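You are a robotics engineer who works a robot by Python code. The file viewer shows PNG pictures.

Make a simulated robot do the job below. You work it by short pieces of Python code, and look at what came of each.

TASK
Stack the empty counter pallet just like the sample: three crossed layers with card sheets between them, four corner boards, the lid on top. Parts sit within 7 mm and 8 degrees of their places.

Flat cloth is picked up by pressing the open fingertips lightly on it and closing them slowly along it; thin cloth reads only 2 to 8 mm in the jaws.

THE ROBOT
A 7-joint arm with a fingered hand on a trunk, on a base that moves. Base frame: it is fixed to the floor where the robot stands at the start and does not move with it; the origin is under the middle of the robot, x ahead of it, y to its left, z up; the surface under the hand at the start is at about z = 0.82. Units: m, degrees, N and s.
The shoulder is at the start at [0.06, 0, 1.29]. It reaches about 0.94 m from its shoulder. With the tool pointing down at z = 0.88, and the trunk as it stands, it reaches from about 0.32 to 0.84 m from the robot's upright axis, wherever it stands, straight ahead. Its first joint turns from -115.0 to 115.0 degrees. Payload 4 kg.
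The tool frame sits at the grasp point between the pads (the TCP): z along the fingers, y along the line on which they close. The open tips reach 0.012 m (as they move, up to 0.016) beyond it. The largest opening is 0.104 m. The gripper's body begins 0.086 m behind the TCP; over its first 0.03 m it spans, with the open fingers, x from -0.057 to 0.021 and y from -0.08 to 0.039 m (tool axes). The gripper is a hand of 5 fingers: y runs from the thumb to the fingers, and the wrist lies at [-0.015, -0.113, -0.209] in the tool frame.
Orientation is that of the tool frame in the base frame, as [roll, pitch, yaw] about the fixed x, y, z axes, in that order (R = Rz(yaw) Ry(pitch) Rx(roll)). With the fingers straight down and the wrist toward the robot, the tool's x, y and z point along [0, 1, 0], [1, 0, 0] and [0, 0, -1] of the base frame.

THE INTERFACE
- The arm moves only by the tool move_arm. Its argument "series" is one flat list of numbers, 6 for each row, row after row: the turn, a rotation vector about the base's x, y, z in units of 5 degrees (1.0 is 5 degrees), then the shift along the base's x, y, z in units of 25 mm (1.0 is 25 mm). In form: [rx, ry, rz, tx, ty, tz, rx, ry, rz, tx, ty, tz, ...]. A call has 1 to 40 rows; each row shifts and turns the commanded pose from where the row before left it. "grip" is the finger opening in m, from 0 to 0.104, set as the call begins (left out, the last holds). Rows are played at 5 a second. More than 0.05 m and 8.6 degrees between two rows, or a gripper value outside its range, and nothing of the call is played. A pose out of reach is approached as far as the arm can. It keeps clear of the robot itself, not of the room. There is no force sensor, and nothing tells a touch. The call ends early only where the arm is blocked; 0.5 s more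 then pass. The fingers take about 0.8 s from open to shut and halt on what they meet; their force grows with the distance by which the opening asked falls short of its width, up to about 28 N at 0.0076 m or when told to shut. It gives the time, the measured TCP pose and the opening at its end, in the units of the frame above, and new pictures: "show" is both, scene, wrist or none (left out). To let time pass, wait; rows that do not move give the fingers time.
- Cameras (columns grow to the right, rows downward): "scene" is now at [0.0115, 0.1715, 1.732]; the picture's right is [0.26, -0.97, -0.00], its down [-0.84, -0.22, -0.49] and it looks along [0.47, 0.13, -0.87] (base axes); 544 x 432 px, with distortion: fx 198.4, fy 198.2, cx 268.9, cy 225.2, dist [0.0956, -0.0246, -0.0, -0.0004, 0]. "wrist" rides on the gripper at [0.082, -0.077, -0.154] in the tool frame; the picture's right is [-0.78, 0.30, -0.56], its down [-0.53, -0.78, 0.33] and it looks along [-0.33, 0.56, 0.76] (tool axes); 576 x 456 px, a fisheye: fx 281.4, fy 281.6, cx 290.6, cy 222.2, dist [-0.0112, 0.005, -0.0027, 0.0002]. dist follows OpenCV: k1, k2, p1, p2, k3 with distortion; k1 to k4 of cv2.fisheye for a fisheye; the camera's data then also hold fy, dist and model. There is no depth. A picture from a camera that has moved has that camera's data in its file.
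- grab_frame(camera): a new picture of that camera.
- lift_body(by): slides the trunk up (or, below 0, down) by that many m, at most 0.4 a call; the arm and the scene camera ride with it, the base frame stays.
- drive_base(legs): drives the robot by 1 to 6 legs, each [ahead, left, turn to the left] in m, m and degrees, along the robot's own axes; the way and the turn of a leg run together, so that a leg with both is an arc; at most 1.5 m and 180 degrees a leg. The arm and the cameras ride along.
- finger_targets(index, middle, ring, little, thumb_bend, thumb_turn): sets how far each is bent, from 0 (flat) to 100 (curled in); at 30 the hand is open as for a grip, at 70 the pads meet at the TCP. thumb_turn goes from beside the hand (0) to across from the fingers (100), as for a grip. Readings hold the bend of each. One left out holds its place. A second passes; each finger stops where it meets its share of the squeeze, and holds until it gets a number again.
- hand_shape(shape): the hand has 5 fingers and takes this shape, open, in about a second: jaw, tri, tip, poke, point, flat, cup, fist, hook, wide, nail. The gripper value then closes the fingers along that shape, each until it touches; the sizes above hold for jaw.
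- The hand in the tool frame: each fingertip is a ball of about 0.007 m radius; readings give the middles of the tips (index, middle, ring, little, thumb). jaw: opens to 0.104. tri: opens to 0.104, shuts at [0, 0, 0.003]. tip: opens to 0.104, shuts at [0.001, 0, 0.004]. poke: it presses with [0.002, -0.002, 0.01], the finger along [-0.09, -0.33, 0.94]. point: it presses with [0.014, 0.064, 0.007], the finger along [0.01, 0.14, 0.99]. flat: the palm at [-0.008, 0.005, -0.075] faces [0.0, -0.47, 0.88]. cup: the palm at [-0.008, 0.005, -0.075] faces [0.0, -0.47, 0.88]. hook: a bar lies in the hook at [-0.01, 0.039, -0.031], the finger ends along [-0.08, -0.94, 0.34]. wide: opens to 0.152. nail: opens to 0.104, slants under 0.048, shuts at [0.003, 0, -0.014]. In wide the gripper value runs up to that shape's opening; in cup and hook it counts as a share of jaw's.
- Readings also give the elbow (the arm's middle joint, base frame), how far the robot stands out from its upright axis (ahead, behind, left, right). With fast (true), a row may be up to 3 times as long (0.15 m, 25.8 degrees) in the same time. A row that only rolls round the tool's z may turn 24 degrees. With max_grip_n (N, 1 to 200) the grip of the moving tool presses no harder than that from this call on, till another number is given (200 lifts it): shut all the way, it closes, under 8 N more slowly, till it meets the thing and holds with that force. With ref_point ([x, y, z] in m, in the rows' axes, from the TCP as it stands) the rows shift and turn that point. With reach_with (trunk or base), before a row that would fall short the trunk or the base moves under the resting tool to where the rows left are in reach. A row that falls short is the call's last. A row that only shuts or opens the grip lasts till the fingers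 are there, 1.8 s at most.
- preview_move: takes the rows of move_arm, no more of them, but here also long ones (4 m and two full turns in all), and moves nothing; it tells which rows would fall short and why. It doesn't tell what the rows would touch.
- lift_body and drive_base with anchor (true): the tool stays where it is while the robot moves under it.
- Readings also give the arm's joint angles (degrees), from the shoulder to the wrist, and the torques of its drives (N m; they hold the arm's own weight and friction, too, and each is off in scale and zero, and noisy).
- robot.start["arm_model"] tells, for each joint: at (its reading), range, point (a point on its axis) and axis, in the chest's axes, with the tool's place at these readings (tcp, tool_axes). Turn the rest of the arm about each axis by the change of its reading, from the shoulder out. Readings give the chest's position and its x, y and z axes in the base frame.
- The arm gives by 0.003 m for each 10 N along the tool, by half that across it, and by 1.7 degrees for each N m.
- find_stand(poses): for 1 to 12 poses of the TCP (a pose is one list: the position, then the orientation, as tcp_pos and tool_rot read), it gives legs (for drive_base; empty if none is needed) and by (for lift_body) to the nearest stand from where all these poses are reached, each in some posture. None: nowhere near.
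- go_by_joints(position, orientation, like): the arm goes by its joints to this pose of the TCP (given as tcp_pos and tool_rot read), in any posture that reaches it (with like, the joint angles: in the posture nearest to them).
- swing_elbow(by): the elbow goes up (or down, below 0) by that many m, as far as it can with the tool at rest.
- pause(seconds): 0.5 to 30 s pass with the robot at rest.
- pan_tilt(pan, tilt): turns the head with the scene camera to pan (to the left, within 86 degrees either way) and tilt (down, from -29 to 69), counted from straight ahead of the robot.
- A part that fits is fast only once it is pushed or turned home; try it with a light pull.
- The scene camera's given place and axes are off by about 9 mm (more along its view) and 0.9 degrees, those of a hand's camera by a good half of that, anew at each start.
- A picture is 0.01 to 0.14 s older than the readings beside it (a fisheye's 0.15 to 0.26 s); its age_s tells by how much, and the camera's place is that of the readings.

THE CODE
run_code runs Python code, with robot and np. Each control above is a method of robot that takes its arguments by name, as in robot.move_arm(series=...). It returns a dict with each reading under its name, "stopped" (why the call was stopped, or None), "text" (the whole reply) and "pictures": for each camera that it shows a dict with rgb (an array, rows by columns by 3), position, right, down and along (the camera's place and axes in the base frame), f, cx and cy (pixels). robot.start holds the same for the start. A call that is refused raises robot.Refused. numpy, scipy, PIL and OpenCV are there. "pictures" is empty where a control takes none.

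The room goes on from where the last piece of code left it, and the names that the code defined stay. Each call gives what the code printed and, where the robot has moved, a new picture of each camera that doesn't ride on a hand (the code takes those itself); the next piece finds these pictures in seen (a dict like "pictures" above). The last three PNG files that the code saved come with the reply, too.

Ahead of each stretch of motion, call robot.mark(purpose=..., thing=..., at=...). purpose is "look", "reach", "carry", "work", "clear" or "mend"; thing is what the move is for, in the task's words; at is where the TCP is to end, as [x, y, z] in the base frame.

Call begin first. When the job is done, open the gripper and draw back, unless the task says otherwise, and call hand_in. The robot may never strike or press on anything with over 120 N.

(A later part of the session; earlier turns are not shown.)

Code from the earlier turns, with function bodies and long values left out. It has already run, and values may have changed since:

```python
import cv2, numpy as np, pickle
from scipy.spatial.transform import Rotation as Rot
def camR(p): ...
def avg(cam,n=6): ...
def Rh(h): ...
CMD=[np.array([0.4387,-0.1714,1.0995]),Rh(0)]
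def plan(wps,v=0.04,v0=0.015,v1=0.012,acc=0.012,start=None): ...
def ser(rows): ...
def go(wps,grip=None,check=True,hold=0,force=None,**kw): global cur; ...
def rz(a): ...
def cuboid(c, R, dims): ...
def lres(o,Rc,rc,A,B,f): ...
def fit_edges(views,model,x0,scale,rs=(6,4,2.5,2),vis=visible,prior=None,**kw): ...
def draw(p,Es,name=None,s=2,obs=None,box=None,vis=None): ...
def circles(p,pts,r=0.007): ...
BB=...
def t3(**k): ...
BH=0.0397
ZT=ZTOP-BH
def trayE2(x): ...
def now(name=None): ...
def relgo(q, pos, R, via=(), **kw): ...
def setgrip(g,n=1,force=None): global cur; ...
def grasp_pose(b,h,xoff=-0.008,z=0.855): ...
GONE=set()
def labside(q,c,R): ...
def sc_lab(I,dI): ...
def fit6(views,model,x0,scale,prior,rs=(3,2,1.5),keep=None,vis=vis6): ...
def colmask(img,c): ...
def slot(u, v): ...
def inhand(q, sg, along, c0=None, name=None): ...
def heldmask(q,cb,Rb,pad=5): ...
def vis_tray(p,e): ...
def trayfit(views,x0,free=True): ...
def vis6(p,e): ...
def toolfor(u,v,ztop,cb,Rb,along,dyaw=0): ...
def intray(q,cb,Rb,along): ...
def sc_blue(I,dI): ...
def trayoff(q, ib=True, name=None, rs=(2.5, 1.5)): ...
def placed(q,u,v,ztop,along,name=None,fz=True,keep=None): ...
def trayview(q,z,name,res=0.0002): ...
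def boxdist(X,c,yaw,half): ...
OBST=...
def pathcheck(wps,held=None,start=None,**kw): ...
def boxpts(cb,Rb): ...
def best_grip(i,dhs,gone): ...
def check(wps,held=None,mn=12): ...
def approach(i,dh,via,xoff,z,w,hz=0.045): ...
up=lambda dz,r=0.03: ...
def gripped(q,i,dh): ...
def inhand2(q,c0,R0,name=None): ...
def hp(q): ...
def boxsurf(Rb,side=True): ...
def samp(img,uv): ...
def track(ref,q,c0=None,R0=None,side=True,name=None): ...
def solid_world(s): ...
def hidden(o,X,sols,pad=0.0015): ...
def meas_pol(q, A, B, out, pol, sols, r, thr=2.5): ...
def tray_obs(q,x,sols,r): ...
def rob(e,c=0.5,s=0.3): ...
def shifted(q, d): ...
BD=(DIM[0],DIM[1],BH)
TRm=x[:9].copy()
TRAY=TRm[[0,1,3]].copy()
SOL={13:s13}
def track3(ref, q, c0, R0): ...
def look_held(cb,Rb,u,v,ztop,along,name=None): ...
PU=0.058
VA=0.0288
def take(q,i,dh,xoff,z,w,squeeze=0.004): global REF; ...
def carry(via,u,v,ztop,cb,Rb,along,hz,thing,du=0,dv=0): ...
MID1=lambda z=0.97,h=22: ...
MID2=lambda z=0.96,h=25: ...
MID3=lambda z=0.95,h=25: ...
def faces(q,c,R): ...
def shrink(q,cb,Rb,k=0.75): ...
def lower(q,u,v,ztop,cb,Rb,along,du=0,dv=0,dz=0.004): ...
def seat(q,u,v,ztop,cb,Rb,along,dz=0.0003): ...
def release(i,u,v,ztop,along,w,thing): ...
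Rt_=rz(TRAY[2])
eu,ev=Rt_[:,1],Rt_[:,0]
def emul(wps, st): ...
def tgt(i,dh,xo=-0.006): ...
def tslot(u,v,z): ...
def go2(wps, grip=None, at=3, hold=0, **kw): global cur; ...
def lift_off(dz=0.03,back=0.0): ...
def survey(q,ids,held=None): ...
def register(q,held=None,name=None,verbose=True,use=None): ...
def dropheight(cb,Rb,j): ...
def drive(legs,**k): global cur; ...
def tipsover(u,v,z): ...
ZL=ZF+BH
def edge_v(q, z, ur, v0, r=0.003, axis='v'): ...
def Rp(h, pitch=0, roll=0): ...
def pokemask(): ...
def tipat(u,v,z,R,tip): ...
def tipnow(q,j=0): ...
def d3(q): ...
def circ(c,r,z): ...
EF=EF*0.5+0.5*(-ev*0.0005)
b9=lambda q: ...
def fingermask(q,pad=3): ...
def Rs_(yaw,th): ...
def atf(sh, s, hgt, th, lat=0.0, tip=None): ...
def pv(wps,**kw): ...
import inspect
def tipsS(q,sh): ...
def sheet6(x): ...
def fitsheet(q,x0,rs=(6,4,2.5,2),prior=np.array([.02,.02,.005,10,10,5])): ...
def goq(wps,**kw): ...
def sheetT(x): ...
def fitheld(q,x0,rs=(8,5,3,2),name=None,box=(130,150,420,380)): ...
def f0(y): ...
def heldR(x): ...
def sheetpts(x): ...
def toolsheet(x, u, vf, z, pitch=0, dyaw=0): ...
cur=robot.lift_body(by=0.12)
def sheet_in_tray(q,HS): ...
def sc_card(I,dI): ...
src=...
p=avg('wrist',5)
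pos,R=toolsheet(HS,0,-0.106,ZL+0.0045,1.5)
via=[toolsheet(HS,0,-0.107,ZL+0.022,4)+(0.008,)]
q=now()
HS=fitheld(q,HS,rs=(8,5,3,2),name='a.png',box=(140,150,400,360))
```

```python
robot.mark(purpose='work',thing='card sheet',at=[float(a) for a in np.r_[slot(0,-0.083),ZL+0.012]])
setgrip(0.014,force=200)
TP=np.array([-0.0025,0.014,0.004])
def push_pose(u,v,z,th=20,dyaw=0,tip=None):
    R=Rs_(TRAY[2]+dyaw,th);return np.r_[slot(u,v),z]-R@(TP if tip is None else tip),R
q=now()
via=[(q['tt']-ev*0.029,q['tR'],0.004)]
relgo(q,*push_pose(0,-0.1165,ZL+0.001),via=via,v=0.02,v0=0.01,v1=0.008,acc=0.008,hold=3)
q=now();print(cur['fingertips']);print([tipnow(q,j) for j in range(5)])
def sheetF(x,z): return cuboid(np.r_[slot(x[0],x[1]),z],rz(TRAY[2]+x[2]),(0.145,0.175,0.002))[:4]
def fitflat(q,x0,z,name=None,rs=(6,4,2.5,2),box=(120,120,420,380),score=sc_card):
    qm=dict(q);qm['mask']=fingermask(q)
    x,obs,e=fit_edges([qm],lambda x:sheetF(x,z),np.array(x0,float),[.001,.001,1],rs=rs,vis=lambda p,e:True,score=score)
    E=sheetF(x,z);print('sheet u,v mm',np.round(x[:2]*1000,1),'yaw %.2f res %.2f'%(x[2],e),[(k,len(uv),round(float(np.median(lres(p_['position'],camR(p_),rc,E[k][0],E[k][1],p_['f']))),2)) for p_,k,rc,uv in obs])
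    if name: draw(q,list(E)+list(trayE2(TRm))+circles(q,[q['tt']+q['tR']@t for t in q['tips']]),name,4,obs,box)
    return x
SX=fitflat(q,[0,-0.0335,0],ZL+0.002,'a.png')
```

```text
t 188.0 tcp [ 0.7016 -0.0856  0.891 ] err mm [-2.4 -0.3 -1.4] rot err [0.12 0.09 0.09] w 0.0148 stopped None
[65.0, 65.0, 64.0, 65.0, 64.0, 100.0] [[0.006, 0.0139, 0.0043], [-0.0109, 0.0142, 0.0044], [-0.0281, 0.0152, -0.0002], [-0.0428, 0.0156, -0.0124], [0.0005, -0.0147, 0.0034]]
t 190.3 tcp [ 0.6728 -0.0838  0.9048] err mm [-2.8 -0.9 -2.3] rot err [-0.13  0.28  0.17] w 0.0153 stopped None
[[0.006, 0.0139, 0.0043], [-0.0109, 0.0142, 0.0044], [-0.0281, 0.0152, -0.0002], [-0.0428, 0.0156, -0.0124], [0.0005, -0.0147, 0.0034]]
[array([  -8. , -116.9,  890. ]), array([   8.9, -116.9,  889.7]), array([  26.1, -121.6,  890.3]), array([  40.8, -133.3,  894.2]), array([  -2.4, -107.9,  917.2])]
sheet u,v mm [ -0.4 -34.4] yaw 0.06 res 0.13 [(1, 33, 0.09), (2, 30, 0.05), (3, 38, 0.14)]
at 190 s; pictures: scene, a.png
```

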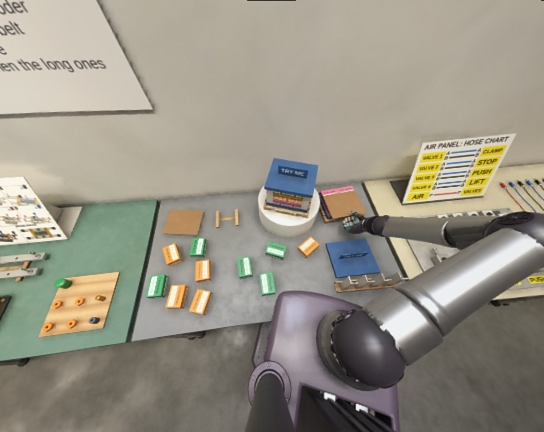

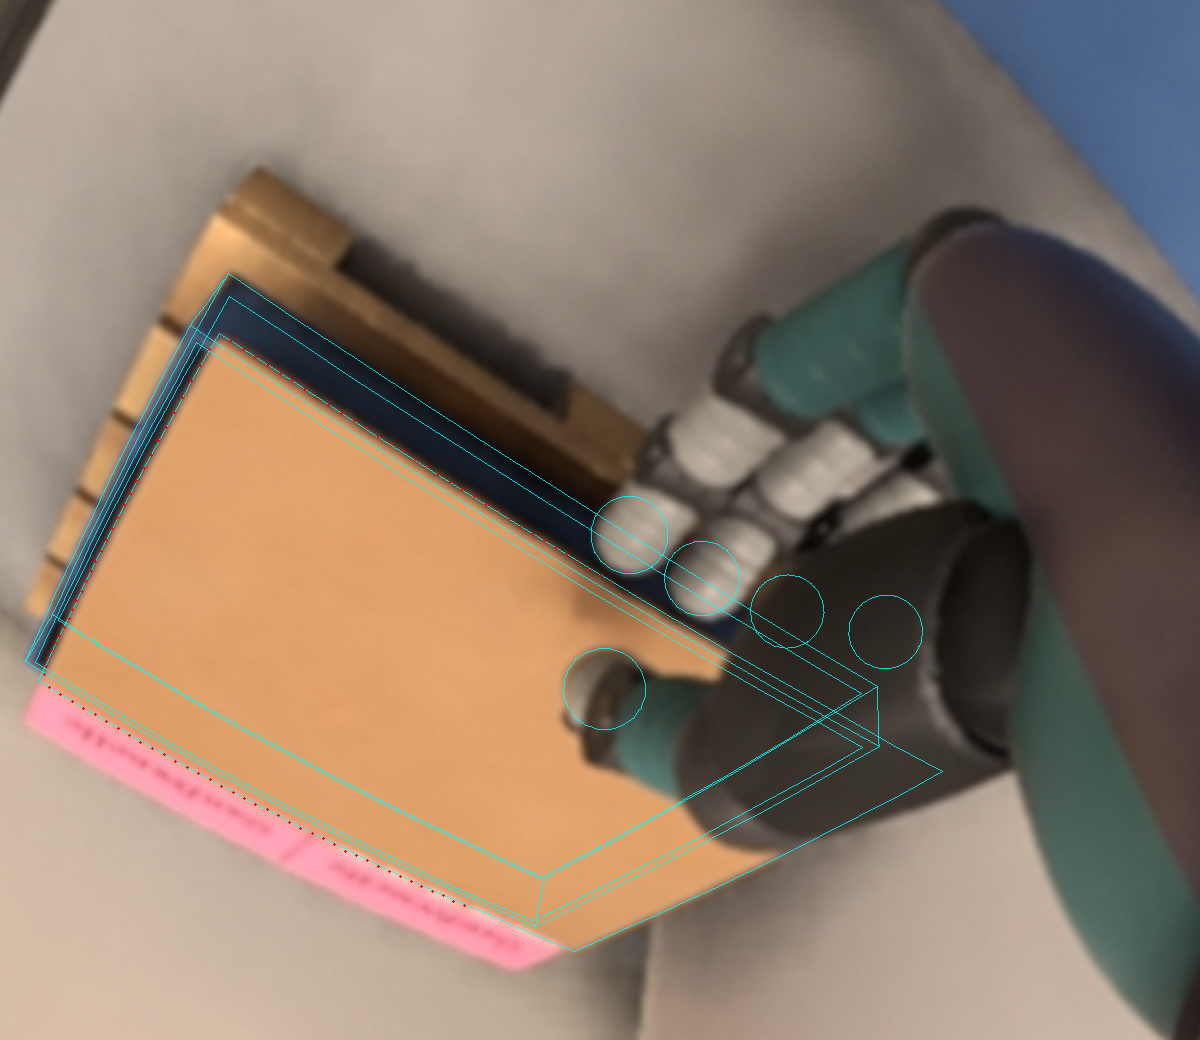

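```python
relgo(q,*push_pose(-0.0004,-0.0808,ZL+0.0018),via=[push_pose(-0.0004,-0.113,ZL+0.0018)+(0.002,)],v=0.007,v0=0.004,v1=0.003,acc=0.002,hold=3)
q=now();print([tipnow(q,j) for j in range(3)])
SX=fitflat(q,[0,-0.002,0],ZL+0.002,'a.png')
```

```text
t 192.4 tcp [ 0.7062 -0.0691  0.9087] err mm [-2.4 -1.5 -0.5] rot err [-0.2   0.53 -0.1 ] w 0.0154 stopped None
[array([-10.2, -81.4, 893.9]), array([  6.7, -81.3, 893.6]), array([ 23.9, -85.9, 894.3])]
sheet u,v mm [-2.2 -1.9] yaw -2.37 res 0.13 [(1, 30, -0.0), (2, 32, -0.02), (3, 38, 0.02)]
at 192 s; pictures: scene, a.png
```

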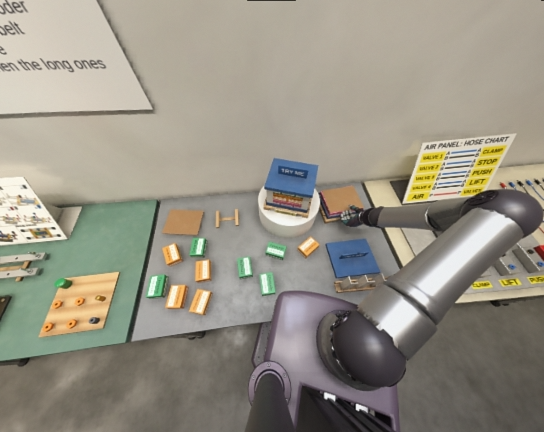

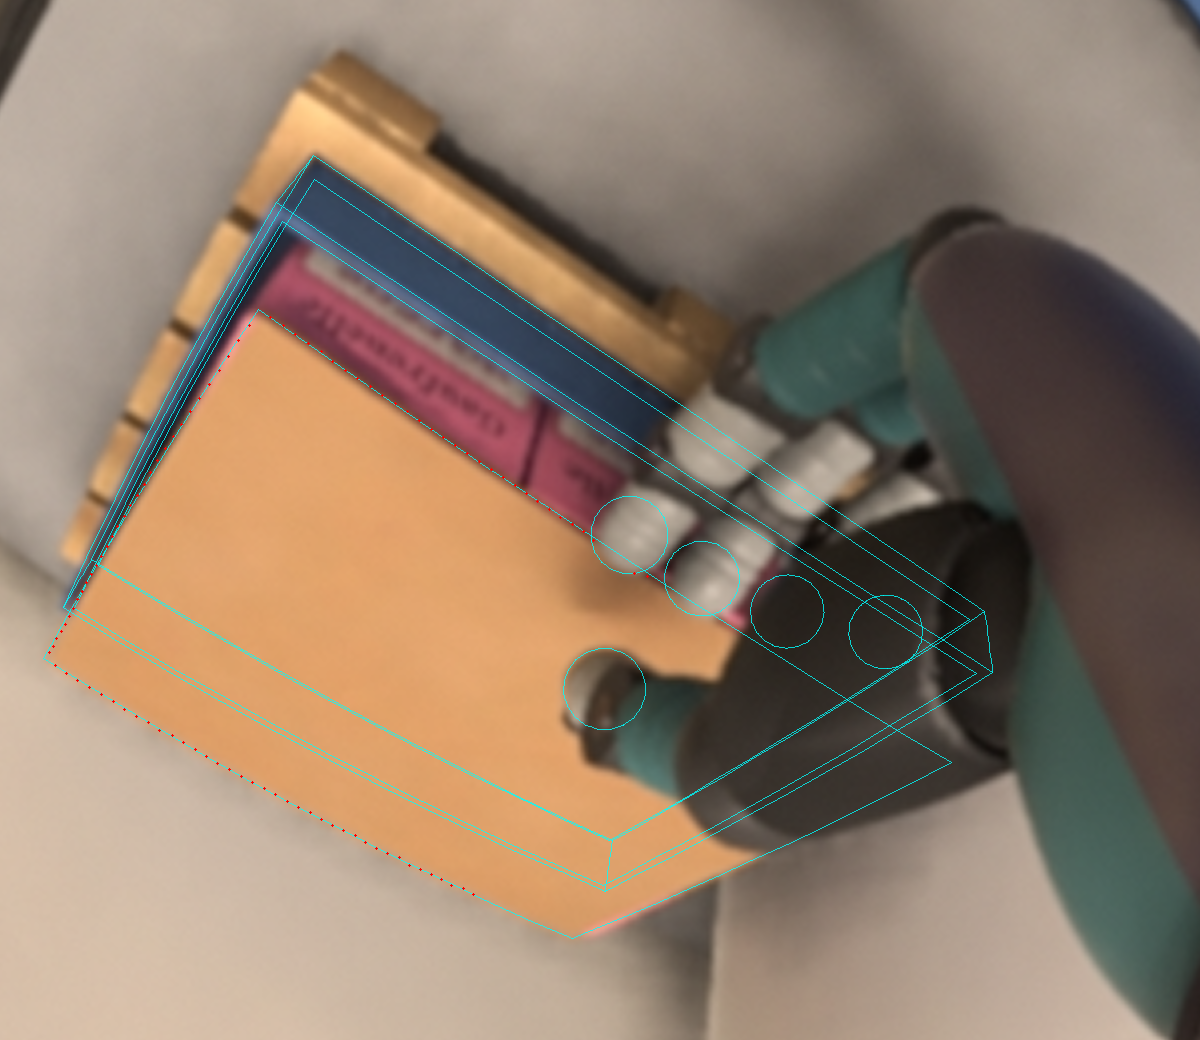

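```python
via=[push_pose(-0.004,-0.090,ZL+0.0015)+(0.003,),push_pose(-0.060,-0.092,ZL+0.0005)+(0.003,),push_pose(-0.060,-0.087,ZL+0.0005)+(0.001,)]
relgo(q,*push_pose(-0.058,-0.0795,ZL+0.0005),via=via,v=0.014,v0=0.006,v1=0.002,acc=0.002,hold=3)
q=now();print([tipnow(q,j) for j in range(3)])
SX=fitflat(q,[-0.001,0,0],ZL+0.002,'a.png',box=(140,120,420,400))
```

```text
t 195.1 tcp [ 0.7322 -0.1178  0.9057] err mm [-3.3 -0.7 -0.5] rot err [-0.    0.25  0.21] w 0.0156 stopped None
[array([-65.3, -78.8, 890.6]), array([-48.4, -78.8, 890.3]), array([-31.2, -83.6, 890.9])]
sheet u,v mm [-0.8  1.3] yaw -1.28 res 0.16 [(0, 21, 0.26), (1, 8, 0.09), (2, 31, 0.11), (3, 27, -0.0)]
at 195 s; pictures: scene, a.png
```

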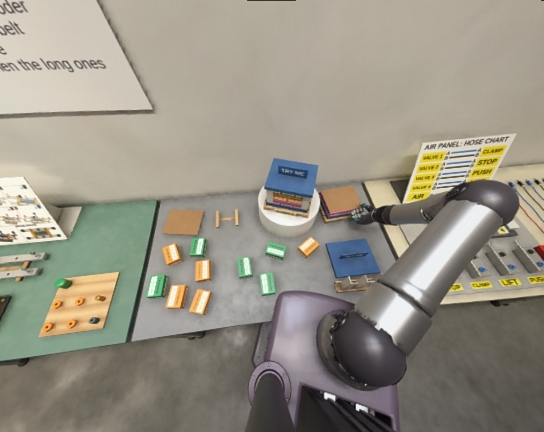

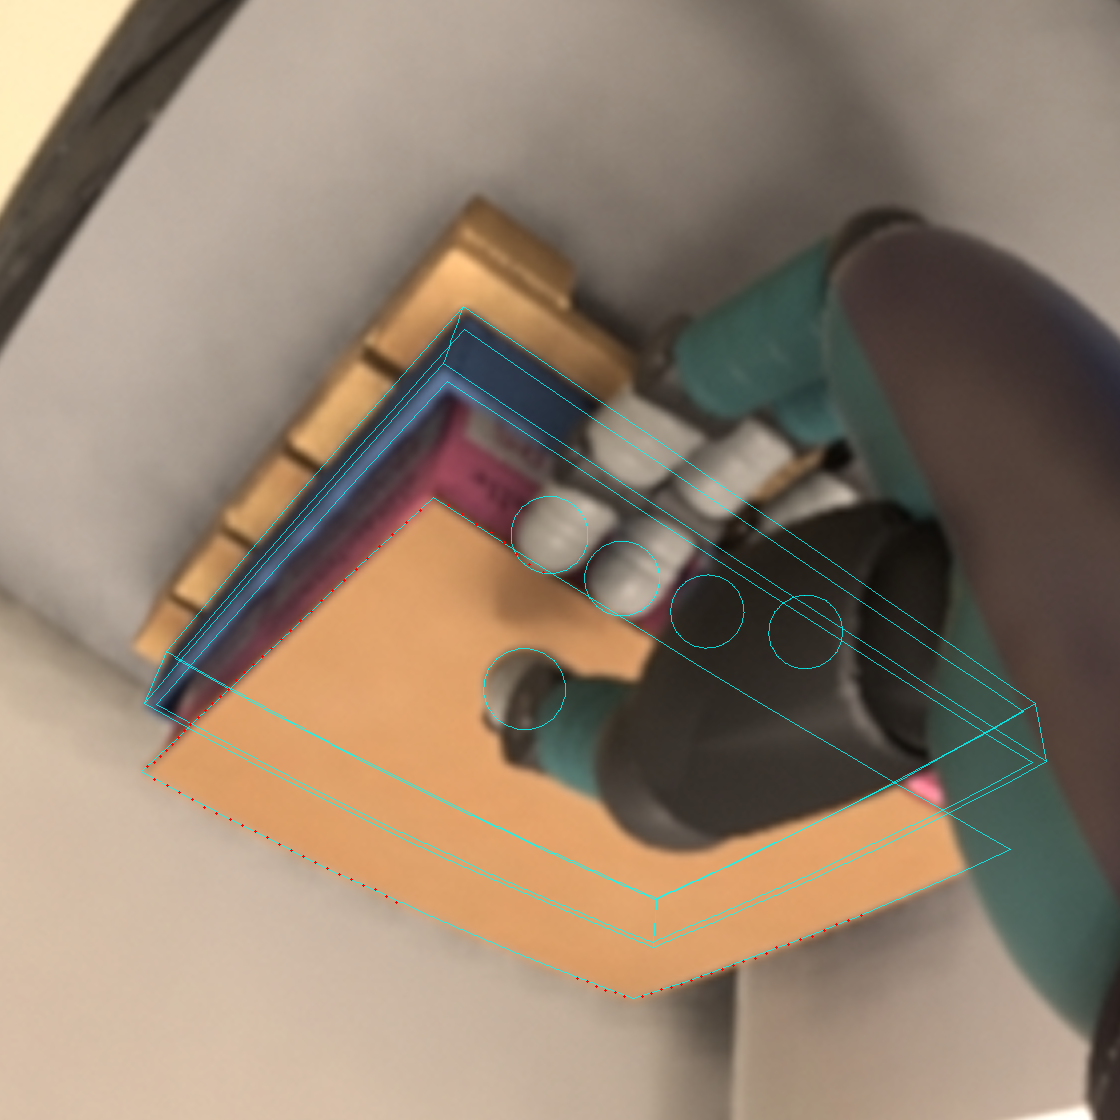

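```python
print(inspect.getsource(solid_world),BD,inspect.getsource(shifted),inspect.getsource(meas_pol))
SOL['s1']=(SX[0],SX[1],ZL+0.002,SX[2],(0.145,0.175,0.002))
p=avg('wrist',6);q['rgb']=p['rgb'];q['f32']=p['rgb'].astype(np.float32)
qr=register(q,use=[])
SX=fitflat(qr,SX,ZL+0.002)
draw(qr,[],'a.png',7,None,(165,175,310,320))
draw(qr,list(trayE2(TRm))+sum([list(cuboid(*solid_world(SOL[i]))) for i in (3,9)],[]),'b.png',7,None,(165,175,310,320))
```

```text
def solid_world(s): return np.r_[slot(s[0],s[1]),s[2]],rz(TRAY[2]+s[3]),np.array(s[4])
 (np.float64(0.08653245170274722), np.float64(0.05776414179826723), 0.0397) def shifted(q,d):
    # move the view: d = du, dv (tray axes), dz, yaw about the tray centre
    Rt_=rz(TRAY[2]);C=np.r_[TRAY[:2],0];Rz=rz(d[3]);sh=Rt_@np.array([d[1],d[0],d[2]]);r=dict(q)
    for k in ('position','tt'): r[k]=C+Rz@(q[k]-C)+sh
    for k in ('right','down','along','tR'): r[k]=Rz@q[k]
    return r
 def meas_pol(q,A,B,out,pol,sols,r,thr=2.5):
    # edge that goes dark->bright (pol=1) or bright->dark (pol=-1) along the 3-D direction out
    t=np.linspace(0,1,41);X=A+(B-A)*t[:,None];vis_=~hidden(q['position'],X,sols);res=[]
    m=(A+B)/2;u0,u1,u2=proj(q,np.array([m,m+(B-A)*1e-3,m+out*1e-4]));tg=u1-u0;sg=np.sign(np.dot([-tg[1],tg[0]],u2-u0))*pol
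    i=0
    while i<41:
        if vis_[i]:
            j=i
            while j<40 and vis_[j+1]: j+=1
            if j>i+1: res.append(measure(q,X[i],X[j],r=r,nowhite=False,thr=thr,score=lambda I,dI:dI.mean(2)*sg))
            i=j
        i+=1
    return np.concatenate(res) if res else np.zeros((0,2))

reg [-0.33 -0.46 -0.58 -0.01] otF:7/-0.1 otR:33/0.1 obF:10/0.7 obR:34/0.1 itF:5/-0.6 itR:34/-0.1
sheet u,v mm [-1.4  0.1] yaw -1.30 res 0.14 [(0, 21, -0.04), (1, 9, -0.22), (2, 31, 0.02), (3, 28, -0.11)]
at 195 s; pictures: a.png, b.png
```

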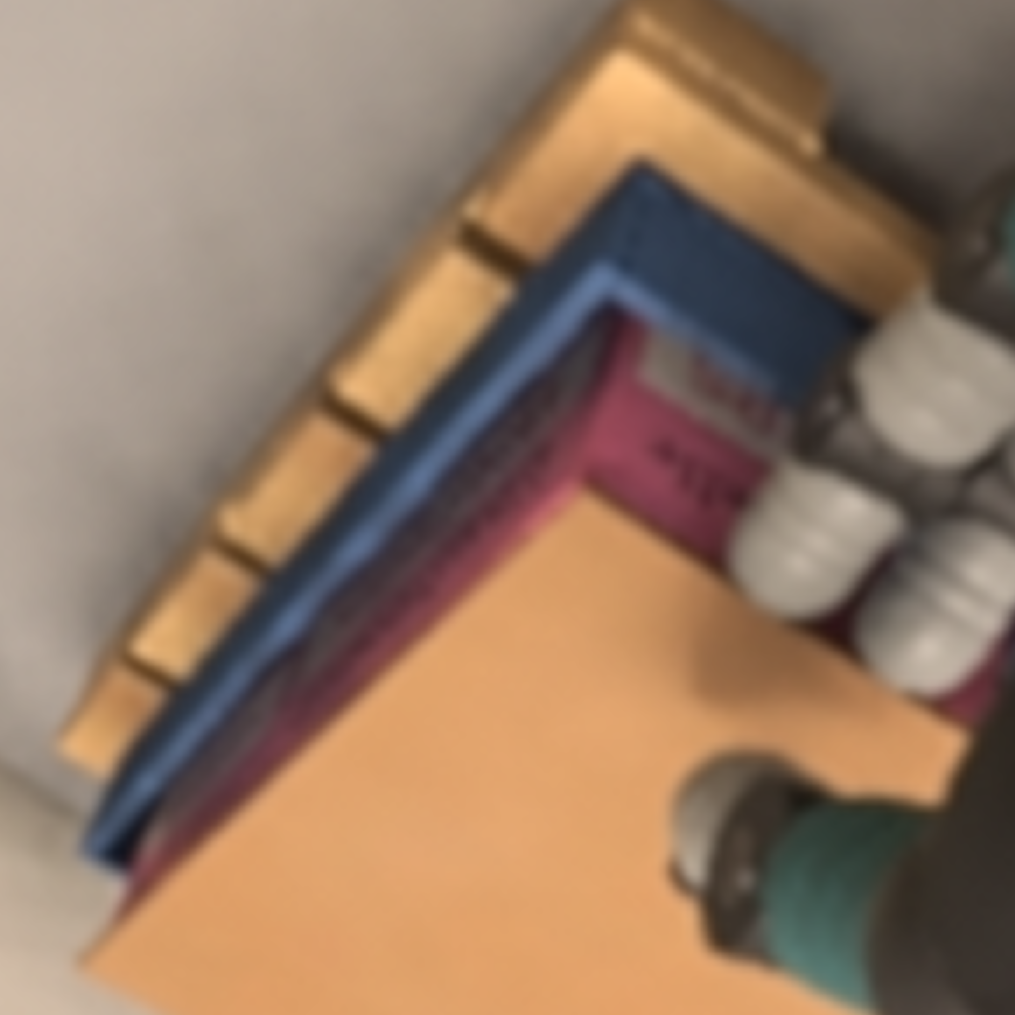

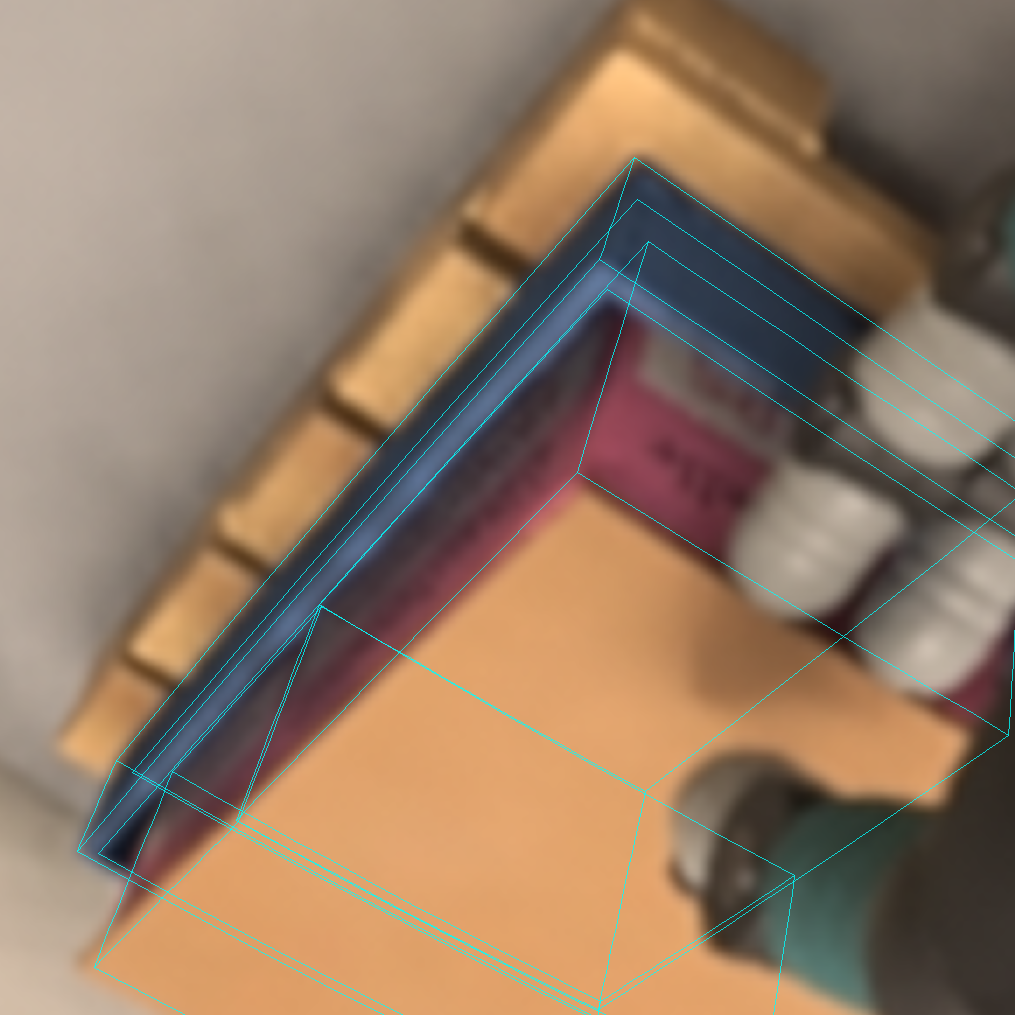

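```python
SOL['s1']=(SX[0],SX[1],ZL+0.002,SX[2],(0.145,0.175,0.002));SOL[3]=(SOL[3][0],SOL[3][1]+0.001)+SOL[3][2:]
for i in (14,5,7,1,0): print(i,np.round(BB[i],3),best_grip(i,(0,90,-90),GONE))
TI=np.array([0.006,0.014,0.0043]);R0=Rh(TRAY[2])
p1=tipat(-0.104,0.058,ZL+0.0012,R0,TI)
wps=[(CMD[0]-ev*0.02+[0,0,0.02],CMD[1],0.015),(np.r_[slot(-0.10,-0.09),0.97],Rp(TRAY[2]+150,40),0.04),(np.r_[slot(-0.11,-0.04),0.98],Rp(TRAY[2]+80,5),0.04),(p1+[0,0,0.04],R0,0.02),(p1,R0)]
rows=plan(wps,v=0.045)[0];print(len(rows),pathcheck(wps),robot.preview_move(series=ser(rows[:40]))['text'])
```

```text
14 [  0.485   0.088 -34.65 ] [(-35, 0.104, [50.3, 53.6, 57.0]), (-35, 0.098, [51.9, 55.3, 58.6]), (55, 0.082, [60.2, 66.0, 71.9, 76.7]), (55, 0.074, [61.4, 67.1, 72.9, 77.7]), (55, 0.07, [62.1, 67.7, 73.4, 78.2]), (-125, 0.082, [85.9, 80.0, 74.1, 69.2]), (-125, 0.074, [86.6, 80.8, 74.9, 70.1]), (-125, 0.07, [87.0, 81.2, 75.4, 70.6])]
5 [ 0.254  0.526 23.827] [(24, 0.104, [0.6, 3.0, 4.2]), (24, 0.098, [3.0, 5.1, 7.2]), (114, 0.082, [32.3, 37.6, 41.9, 37.0]), (114, 0.074, [34.5, 39.5, 41.3, 36.4]), (114, 0.07, [35.6, 40.6, 41.0, 36.1]), (-66, 0.082, [56.1, 50.5, 44.9, 40.2]), (-66, 0.074, [55.5, 51.8, 46.3, 41.7]), (-66, 0.07, [55.2, 52.5, 47.0, 42.6])]
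7 [ 0.292  0.695 41.308] [(41, 0.104, [32.9, 36.4, 39.9]), (41, 0.098, [34.6, 37.9, 41.3]), (131, 0.082, [22.8, 25.3, 27.9, 30.0]), (131, 0.074, [26.2, 28.8, 31.4, 33.5]), (131, 0.07, [28.0, 30.5, 33.1, 35.3]), (-49, 0.082, [24.9, 22.3, 19.6, 17.4]), (-49, 0.074, [28.5, 25.8, 23.2, 21.0]), (-49, 0.07, [30.3, 27.6, 25.0, 22.8])]
1 [0.132 0.481 2.855] [(3, 0.104, [18.6, 20.1, 21.5]), (3, 0.098, [21.4, 22.9, 24.3]), (93, 0.082, [11.4, 12.8, 14.1, 15.3]), (93, 0.074, [15.3, 16.6, 17.9, 19.0]), (93, 0.07, [17.1, 18.4, 19.7, 20.8]), (-87, 0.082, [14.4, 13.1, 11.9, 10.8]), (-87, 0.074, [18.0, 16.7, 15.4, 14.4]), (-87, 0.07, [19.9, 18.6, 17.3, 16.2])]
0 [ 0.13   0.584 16.093] [(16, 0.104, [38.9, 34.9, 30.9]), (16, 0.098, [39.3, 35.3, 31.3]), (106, 0.082, [4.6, 3.4, 3.6, 3.8]), (106, 0.074, [7.3, 6.3, 6.6, 6.8]), (106, 0.07, [8.9, 8.0, 8.3, 8.5]), (-74, 0.082, [3.3, 3.1, 3.8, 6.2]), (-74, 0.074, [6.5, 6.2, 6.8, 8.8]), (-74, 0.07, [8.2, 7.9, 8.4, 10.3])]
30 {'boards': 156, 'sign': 67, 'sample': 164, 'ssign': 222, 'pedestal': 141, 'wall': 30} would fall short: row 14, 15, 16, 17, 18, 20, 29 (row 14: joint 4 at its end (1 is at the shoulder); short by 0.006 m and 7.0 degrees; the last pose is in reach with the trunk moved by -0.05 m; with reach_with the robot looks for a place from which the rows are in reach)
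fingertips at the last pose, as now bent (base frame): [[0.872, -0.1, 0.891], [0.879, -0.115, 0.891], [0.888, -0.13, 0.895], [0.895, -0.143, 0.907], [0.849, -0.118, 0.892]]
at 195 s; pictures: scene
```

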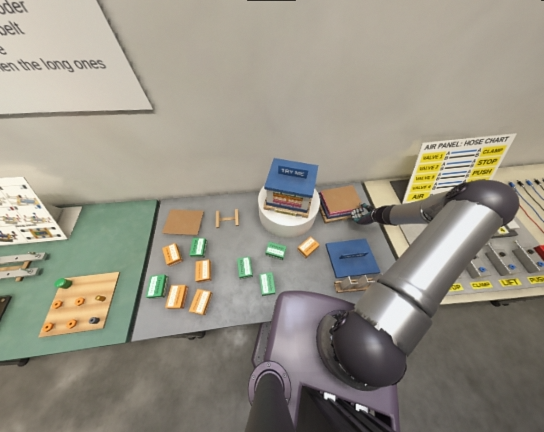

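```python
TT=np.array([0.0003,-0.0147,0.0034]);R0=Rp(5,-10)
p1=tipat(-0.1015,0.05,ZL+0.0022,R0,TT)
for a,b in (((-0.08,-0.15),(-0.10,-0.13)),((-0.08,-0.17),(-0.09,-0.16))):
    wps=[(CMD[0]-ev*0.025+[0,0,0.022],CMD[1],0.015),(np.r_[slot(*a),0.975],Rp(TRAY[2]+140,40),0.04),(np.r_[slot(*b),0.985],Rp(TRAY[2]+60,5),0.04),(p1+[0,0,0.04],R0,0.025),(p1,R0)]
    rows=plan(wps,v=0.045)[0];print(len(rows),pathcheck(wps),robot.preview_move(series=ser(rows[:40]))['text'])
```

```text
33 {'boards': 139, 'sign': 61, 'sample': 120, 'ssign': 190, 'pedestal': 122, 'wall': 12} every row is in reach
fingertips at the last pose, as now bent (base frame): [[0.892, -0.093, 0.896], [0.894, -0.11, 0.896], [0.895, -0.127, 0.9], [0.896, -0.142, 0.912], [0.864, -0.102, 0.892]]
33 {'boards': 126, 'sign': 60, 'sample': 120, 'ssign': 190, 'pedestal': 122, 'wall': 12} every row is in reach
fingertips at the last pose, as now bent (base frame): [[0.891, -0.093, 0.896], [0.892, -0.11, 0.896], [0.894, -0.127, 0.9], [0.894, -0.142, 0.912], [0.863, -0.102, 0.892]]
at 195 s; pictures: scene
```

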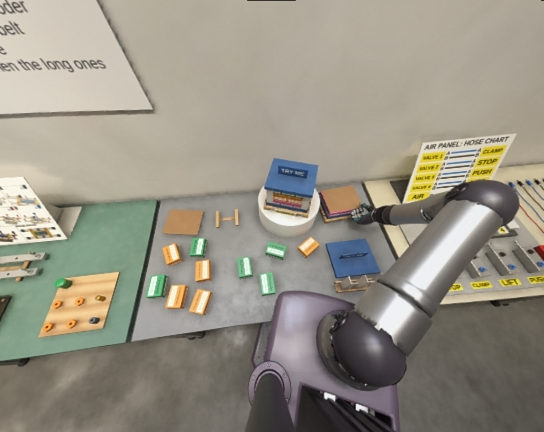

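```python
a,b=(-0.08,-0.15),(-0.10,-0.13)
p1=tipat(-0.103,0.05,ZL+0.0022,R0,TT)
wps=[(CMD[0]-ev*0.025+[0,0,0.022],CMD[1],0.015),(np.r_[slot(*a),0.975],Rp(TRAY[2]+140,40),0.04),(np.r_[slot(*b),0.985],Rp(TRAY[2]+60,5),0.04),(p1-EF+[0,0,0.04],R0,0.025),(p1-EF,R0)]
print(EF);robot.mark(purpose='work',thing='card sheet',at=[float(a) for a in tipat(-0.0947,0.05,ZL+0.0022,R0,TT)])
go(wps,v=0.045,v0=0.01,v1=0.008,hold=2)
q=now();qr=register(q,use=[]);print(cur['joint angles'],[tipnow(qr,j) for j in (0,4)])
SX=fitflat(qr,SX,ZL+0.002,'a.png',box=(100,150,400,450))
```

```text
[-0.0005 -0.0002 -0.0005]
t 203.2 tcp [ 0.8793 -0.1025  0.9001] err mm [-1.7 -3.2  1.1] rot err [-0.09 -0.11 -0.1 ] w 0.0157 stopped None
reg [0. 0. 0. 0.] 
[2.9, 91.7, -28.2, 36.2, -88.2, -23.4, 105.5] [array([-110. ,   76. ,  897.9]), array([-104.7,   47.6,  893.8])]
sheet u,v mm [-2.1 -1.3] yaw -1.28 res 0.12 [(2, 49, 0.0), (3, 84, 0.02)]
at 203 s; pictures: scene, a.png
```

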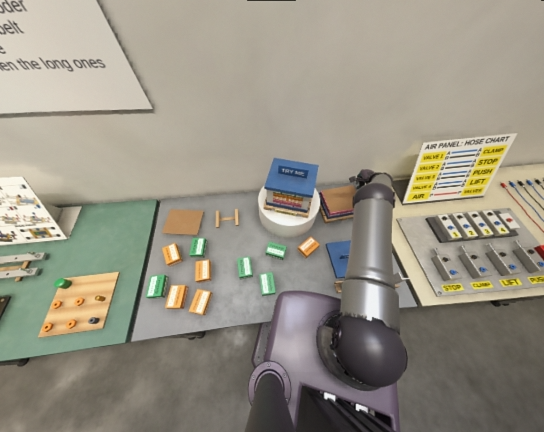

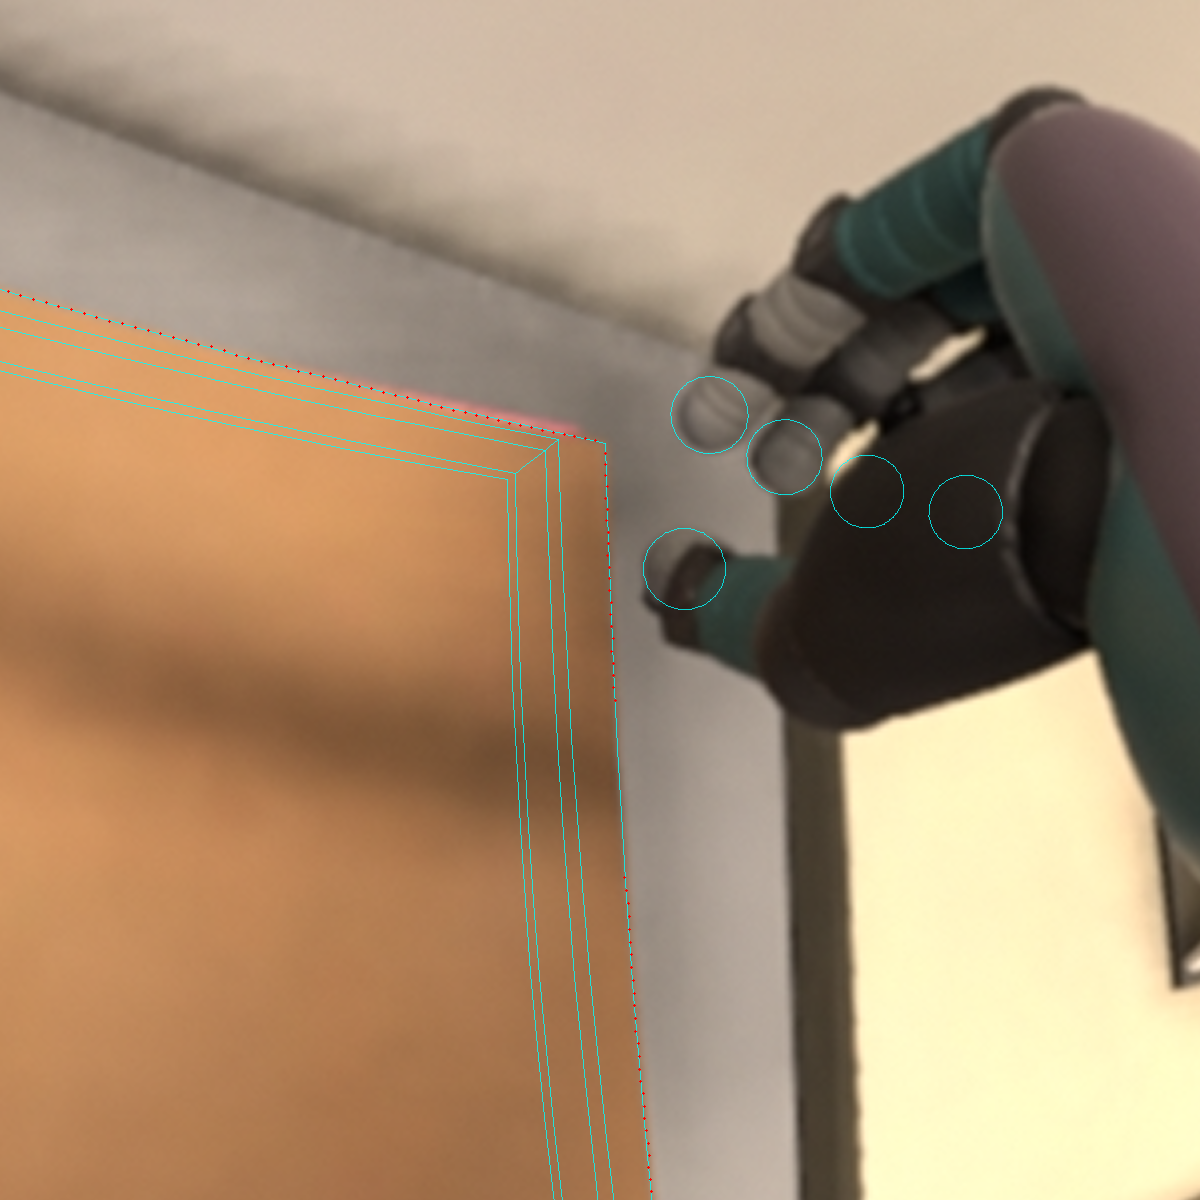

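```python
relgo(q,tipat(-0.0952,0.048,ZL+0.0018,R0,TT),R0,via=[(tipat(-0.100,0.048,ZL+0.0018,R0,TT),R0,0.001)],v=0.003,v0=0.003,v1=0.002,hold=2)
q=now();print([tipnow(q,j) for j in (0,4)])
SX=fitflat(q,[-0.0005,-0.0013,-0.3],ZL+0.002,'a.png',box=(0,150,400,456))
```

```text
t 204.5 tcp [ 0.8742 -0.0949  0.898 ] err mm [-2.9 -4.5  0.6] rot err [-0.24 -0.23 -0.38] w 0.0157 stopped None
[array([-100.4,   75.6,  896. ]), array([-95.1,  47.2, 891.9])]
sheet u,v mm [ 0.8 -0.8] yaw -0.76 res 0.12 [(0, 2, -0.87), (2, 40, 0.04), (3, 85, -0.0)]
at 205 s; pictures: scene, a.png
```

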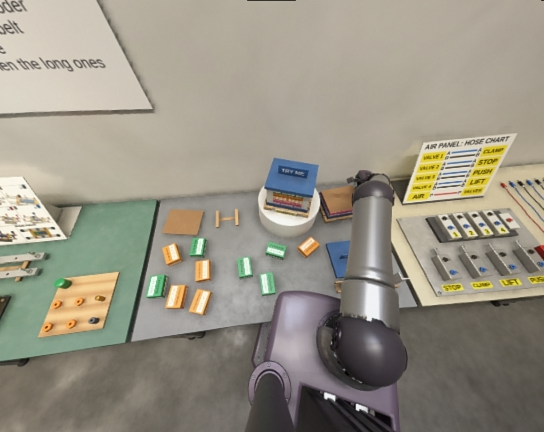

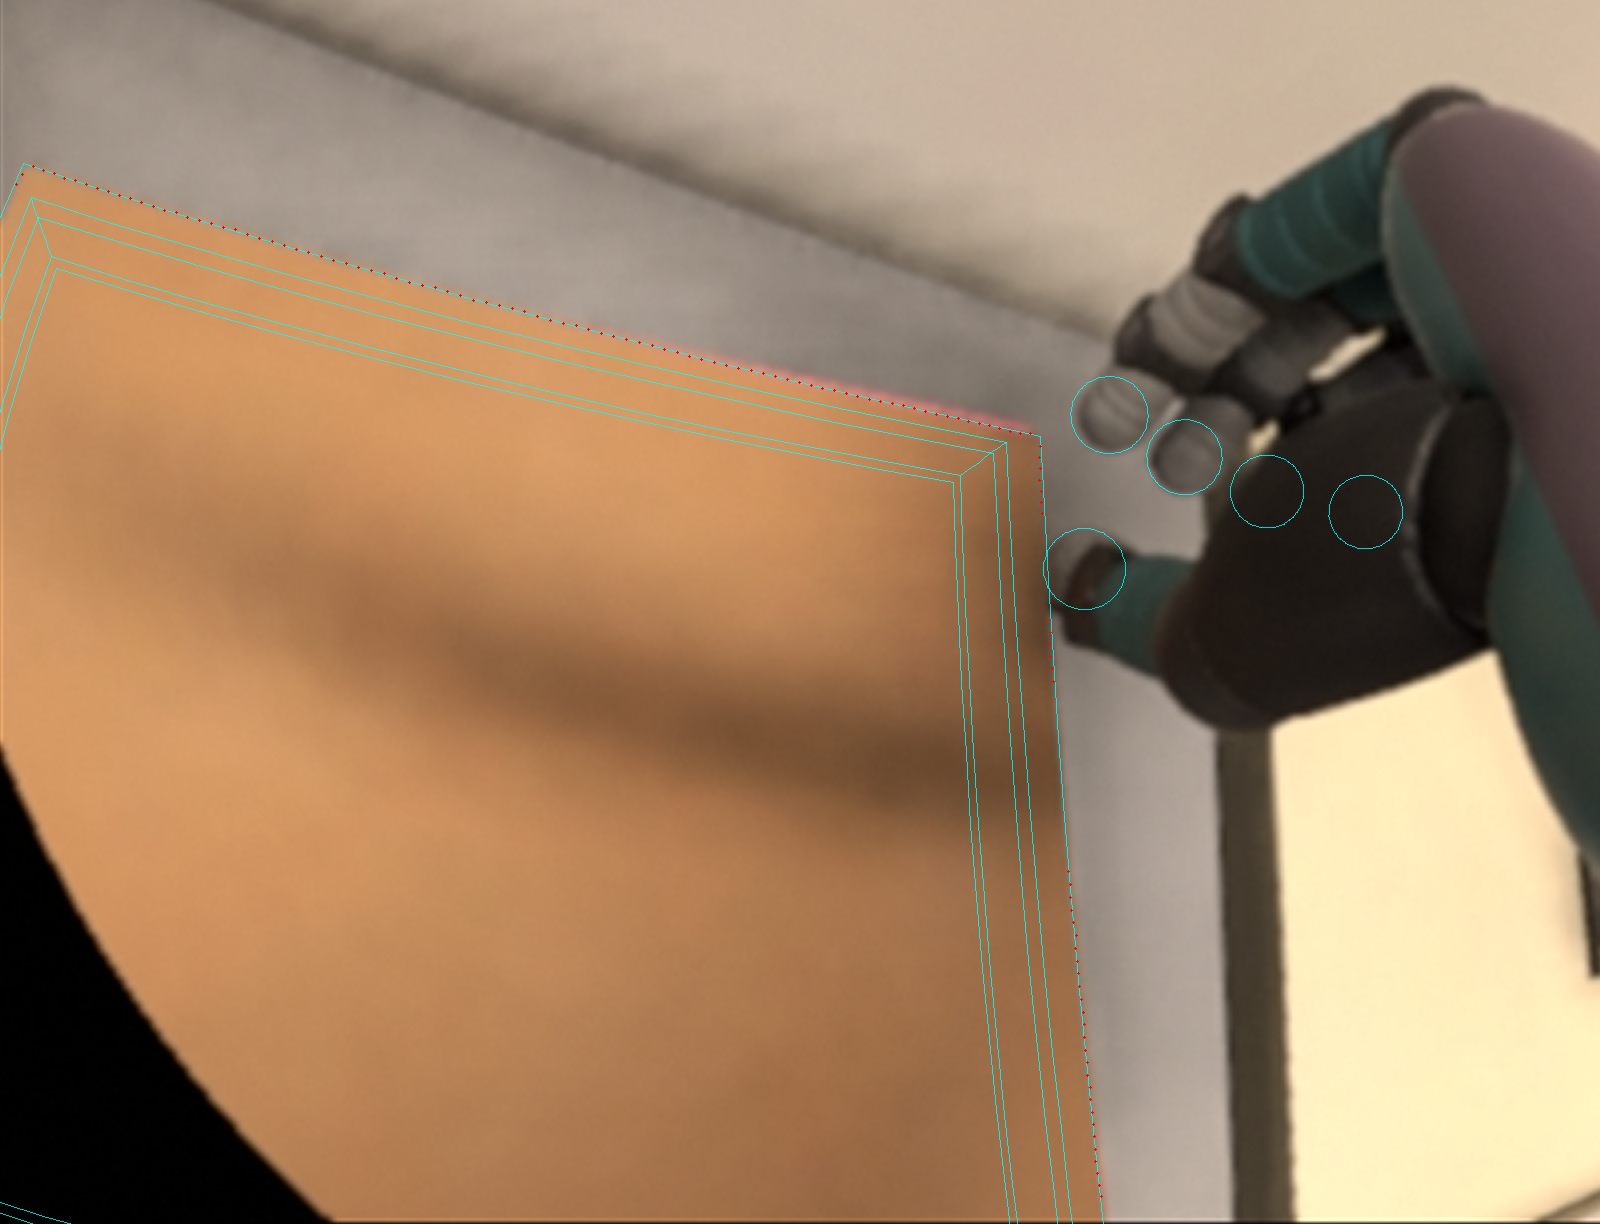

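```python
SOL['s1']=(0.001,-0.0005,ZL+0.002,-0.76,(0.145,0.175,0.002));Z2=ZL+0.002+BH
via=[(CMD[0]-eu*0.006+[0,0,0.01],CMD[1],0.005),(CMD[0]-eu*0.006+[-0.01,0,0.06],CMD[1],0.03),([0.60,-0.08,0.98],Rh(-10),0.08)]
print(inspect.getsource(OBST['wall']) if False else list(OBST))
pos,R=grasp_pose(BB[14],BB[14][2],-0.006,0.855);wps=via+[(pos+[0,0,0.08],R,0.03),(pos+[0,0,0.045],R)]
print(pathcheck(wps))
_check=check
def check(wps,held=None,mn=8): return _check(wps,held,mn)
q=approach(14,0,via,-0.006,0.855,0.104);print(cur['fingertips'],cur['joint angles'])
```

```text
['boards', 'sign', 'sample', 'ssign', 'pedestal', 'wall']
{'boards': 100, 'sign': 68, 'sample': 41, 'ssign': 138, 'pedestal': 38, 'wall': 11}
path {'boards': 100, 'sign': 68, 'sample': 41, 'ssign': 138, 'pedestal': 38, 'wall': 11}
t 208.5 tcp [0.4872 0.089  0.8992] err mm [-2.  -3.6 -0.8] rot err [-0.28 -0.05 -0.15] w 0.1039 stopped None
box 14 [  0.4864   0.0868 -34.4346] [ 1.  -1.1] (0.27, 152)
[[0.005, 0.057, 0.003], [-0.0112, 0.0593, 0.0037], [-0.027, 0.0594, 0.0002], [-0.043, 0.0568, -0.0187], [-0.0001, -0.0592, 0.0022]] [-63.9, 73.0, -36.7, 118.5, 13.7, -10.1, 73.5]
at 209 s; pictures: scene
```

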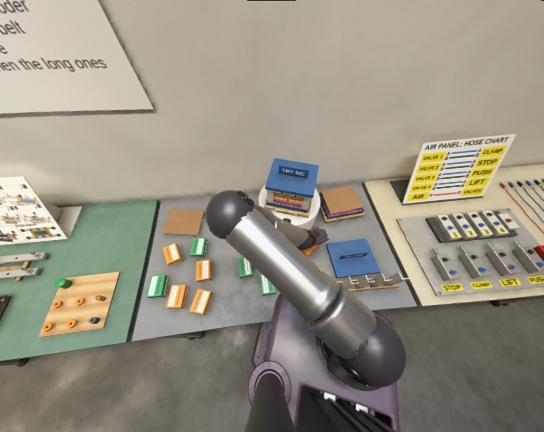

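```python
cb,Rb=take(q,14,0,-0.006,0.855,0.104)
via=[up(0.07),([0.58,-0.06,1.0],Rh(5),0.06)]
q,cb,Rb=carry(via,PU,VA,Z2,cb,Rb,True,0.04,'orange box',dv=0.0012)
print(cur['joint angles'])
qm=dict(q);qm['xmask']=heldmask(q,cb,Rb,3)['mask']
draw(q,list(sheetF(np.array(SOL['s1'])[[0,1,3]].astype(float) if False else [SOL['s1'][0],SOL['s1'][1],SOL['s1'][3]],ZL+0.002))+list(trayE2(TRm)),'b.png',3,None,(100,120,480,456))
```

```text
clear (np.float64(53.3), 12)
t 209.7 tcp [0.4903 0.0927 0.8574] err mm [-1.4 -2.4  0.4] rot err [-0.13 -0.09  0.12] w 0.1039 stopped None
box in tool [-6.4 -0.  -2.3] (0.36, 134) err [0.5 1.1 1.5]
gripped [-6.4 -0.  -2.3] [-0.16 -0.08  0.13] (0.36, 134)
t 211.0 tcp [0.4901 0.0924 0.8567] err mm [-1.6 -2.7 -0.3] rot err [-0.16 -0.31  0.12] w 0.0886 stopped None
[35.0, 39.0, 39.0, 40.0, 37.0, 98.0] [[0.006, 0.0488, 0.0065], [-0.0113, 0.0468, 0.0047], [-0.0264, 0.0471, 0.0012], [-0.0436, 0.0478, -0.0142], [0.0006, -0.0489, 0.0045]]
path {'boards': 97, 'sign': 62, 'sample': 15, 'ssign': 57, 'pedestal': 34, 'wall': 56}
t 214.4 tcp [0.7733 0.039  0.9697] err mm [-1.6 -2.  -0.6] rot err [ 0.04 -0.04  0.04] w 0.0887 stopped None
track mm [-7.  -0.7 -2.1] deg [ 1.24 -0.9  -0.21] ncc 0.87 6908
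reg [-0.61 -0.04  0.03 -0.16] otL:50/0.1 obL:48/-0.0 itL:49/-0.1 itF:3/-0.1
off mm [-2.4 -0.3 39.2] [-0.75  1.42  0.19] [[0.0051, 0.0488, 0.0058], [-0.0113, 0.0468, 0.0047], [-0.0264, 0.0471, 0.0012], [-0.0436, 0.0478, -0.0142], [-0.0003, -0.0491, 0.0038]]
[-13.9, 70.8, -29.7, 68.4, -90.6, -35.7, 91.1]
at 214 s; pictures: scene, a.png, b.png
```

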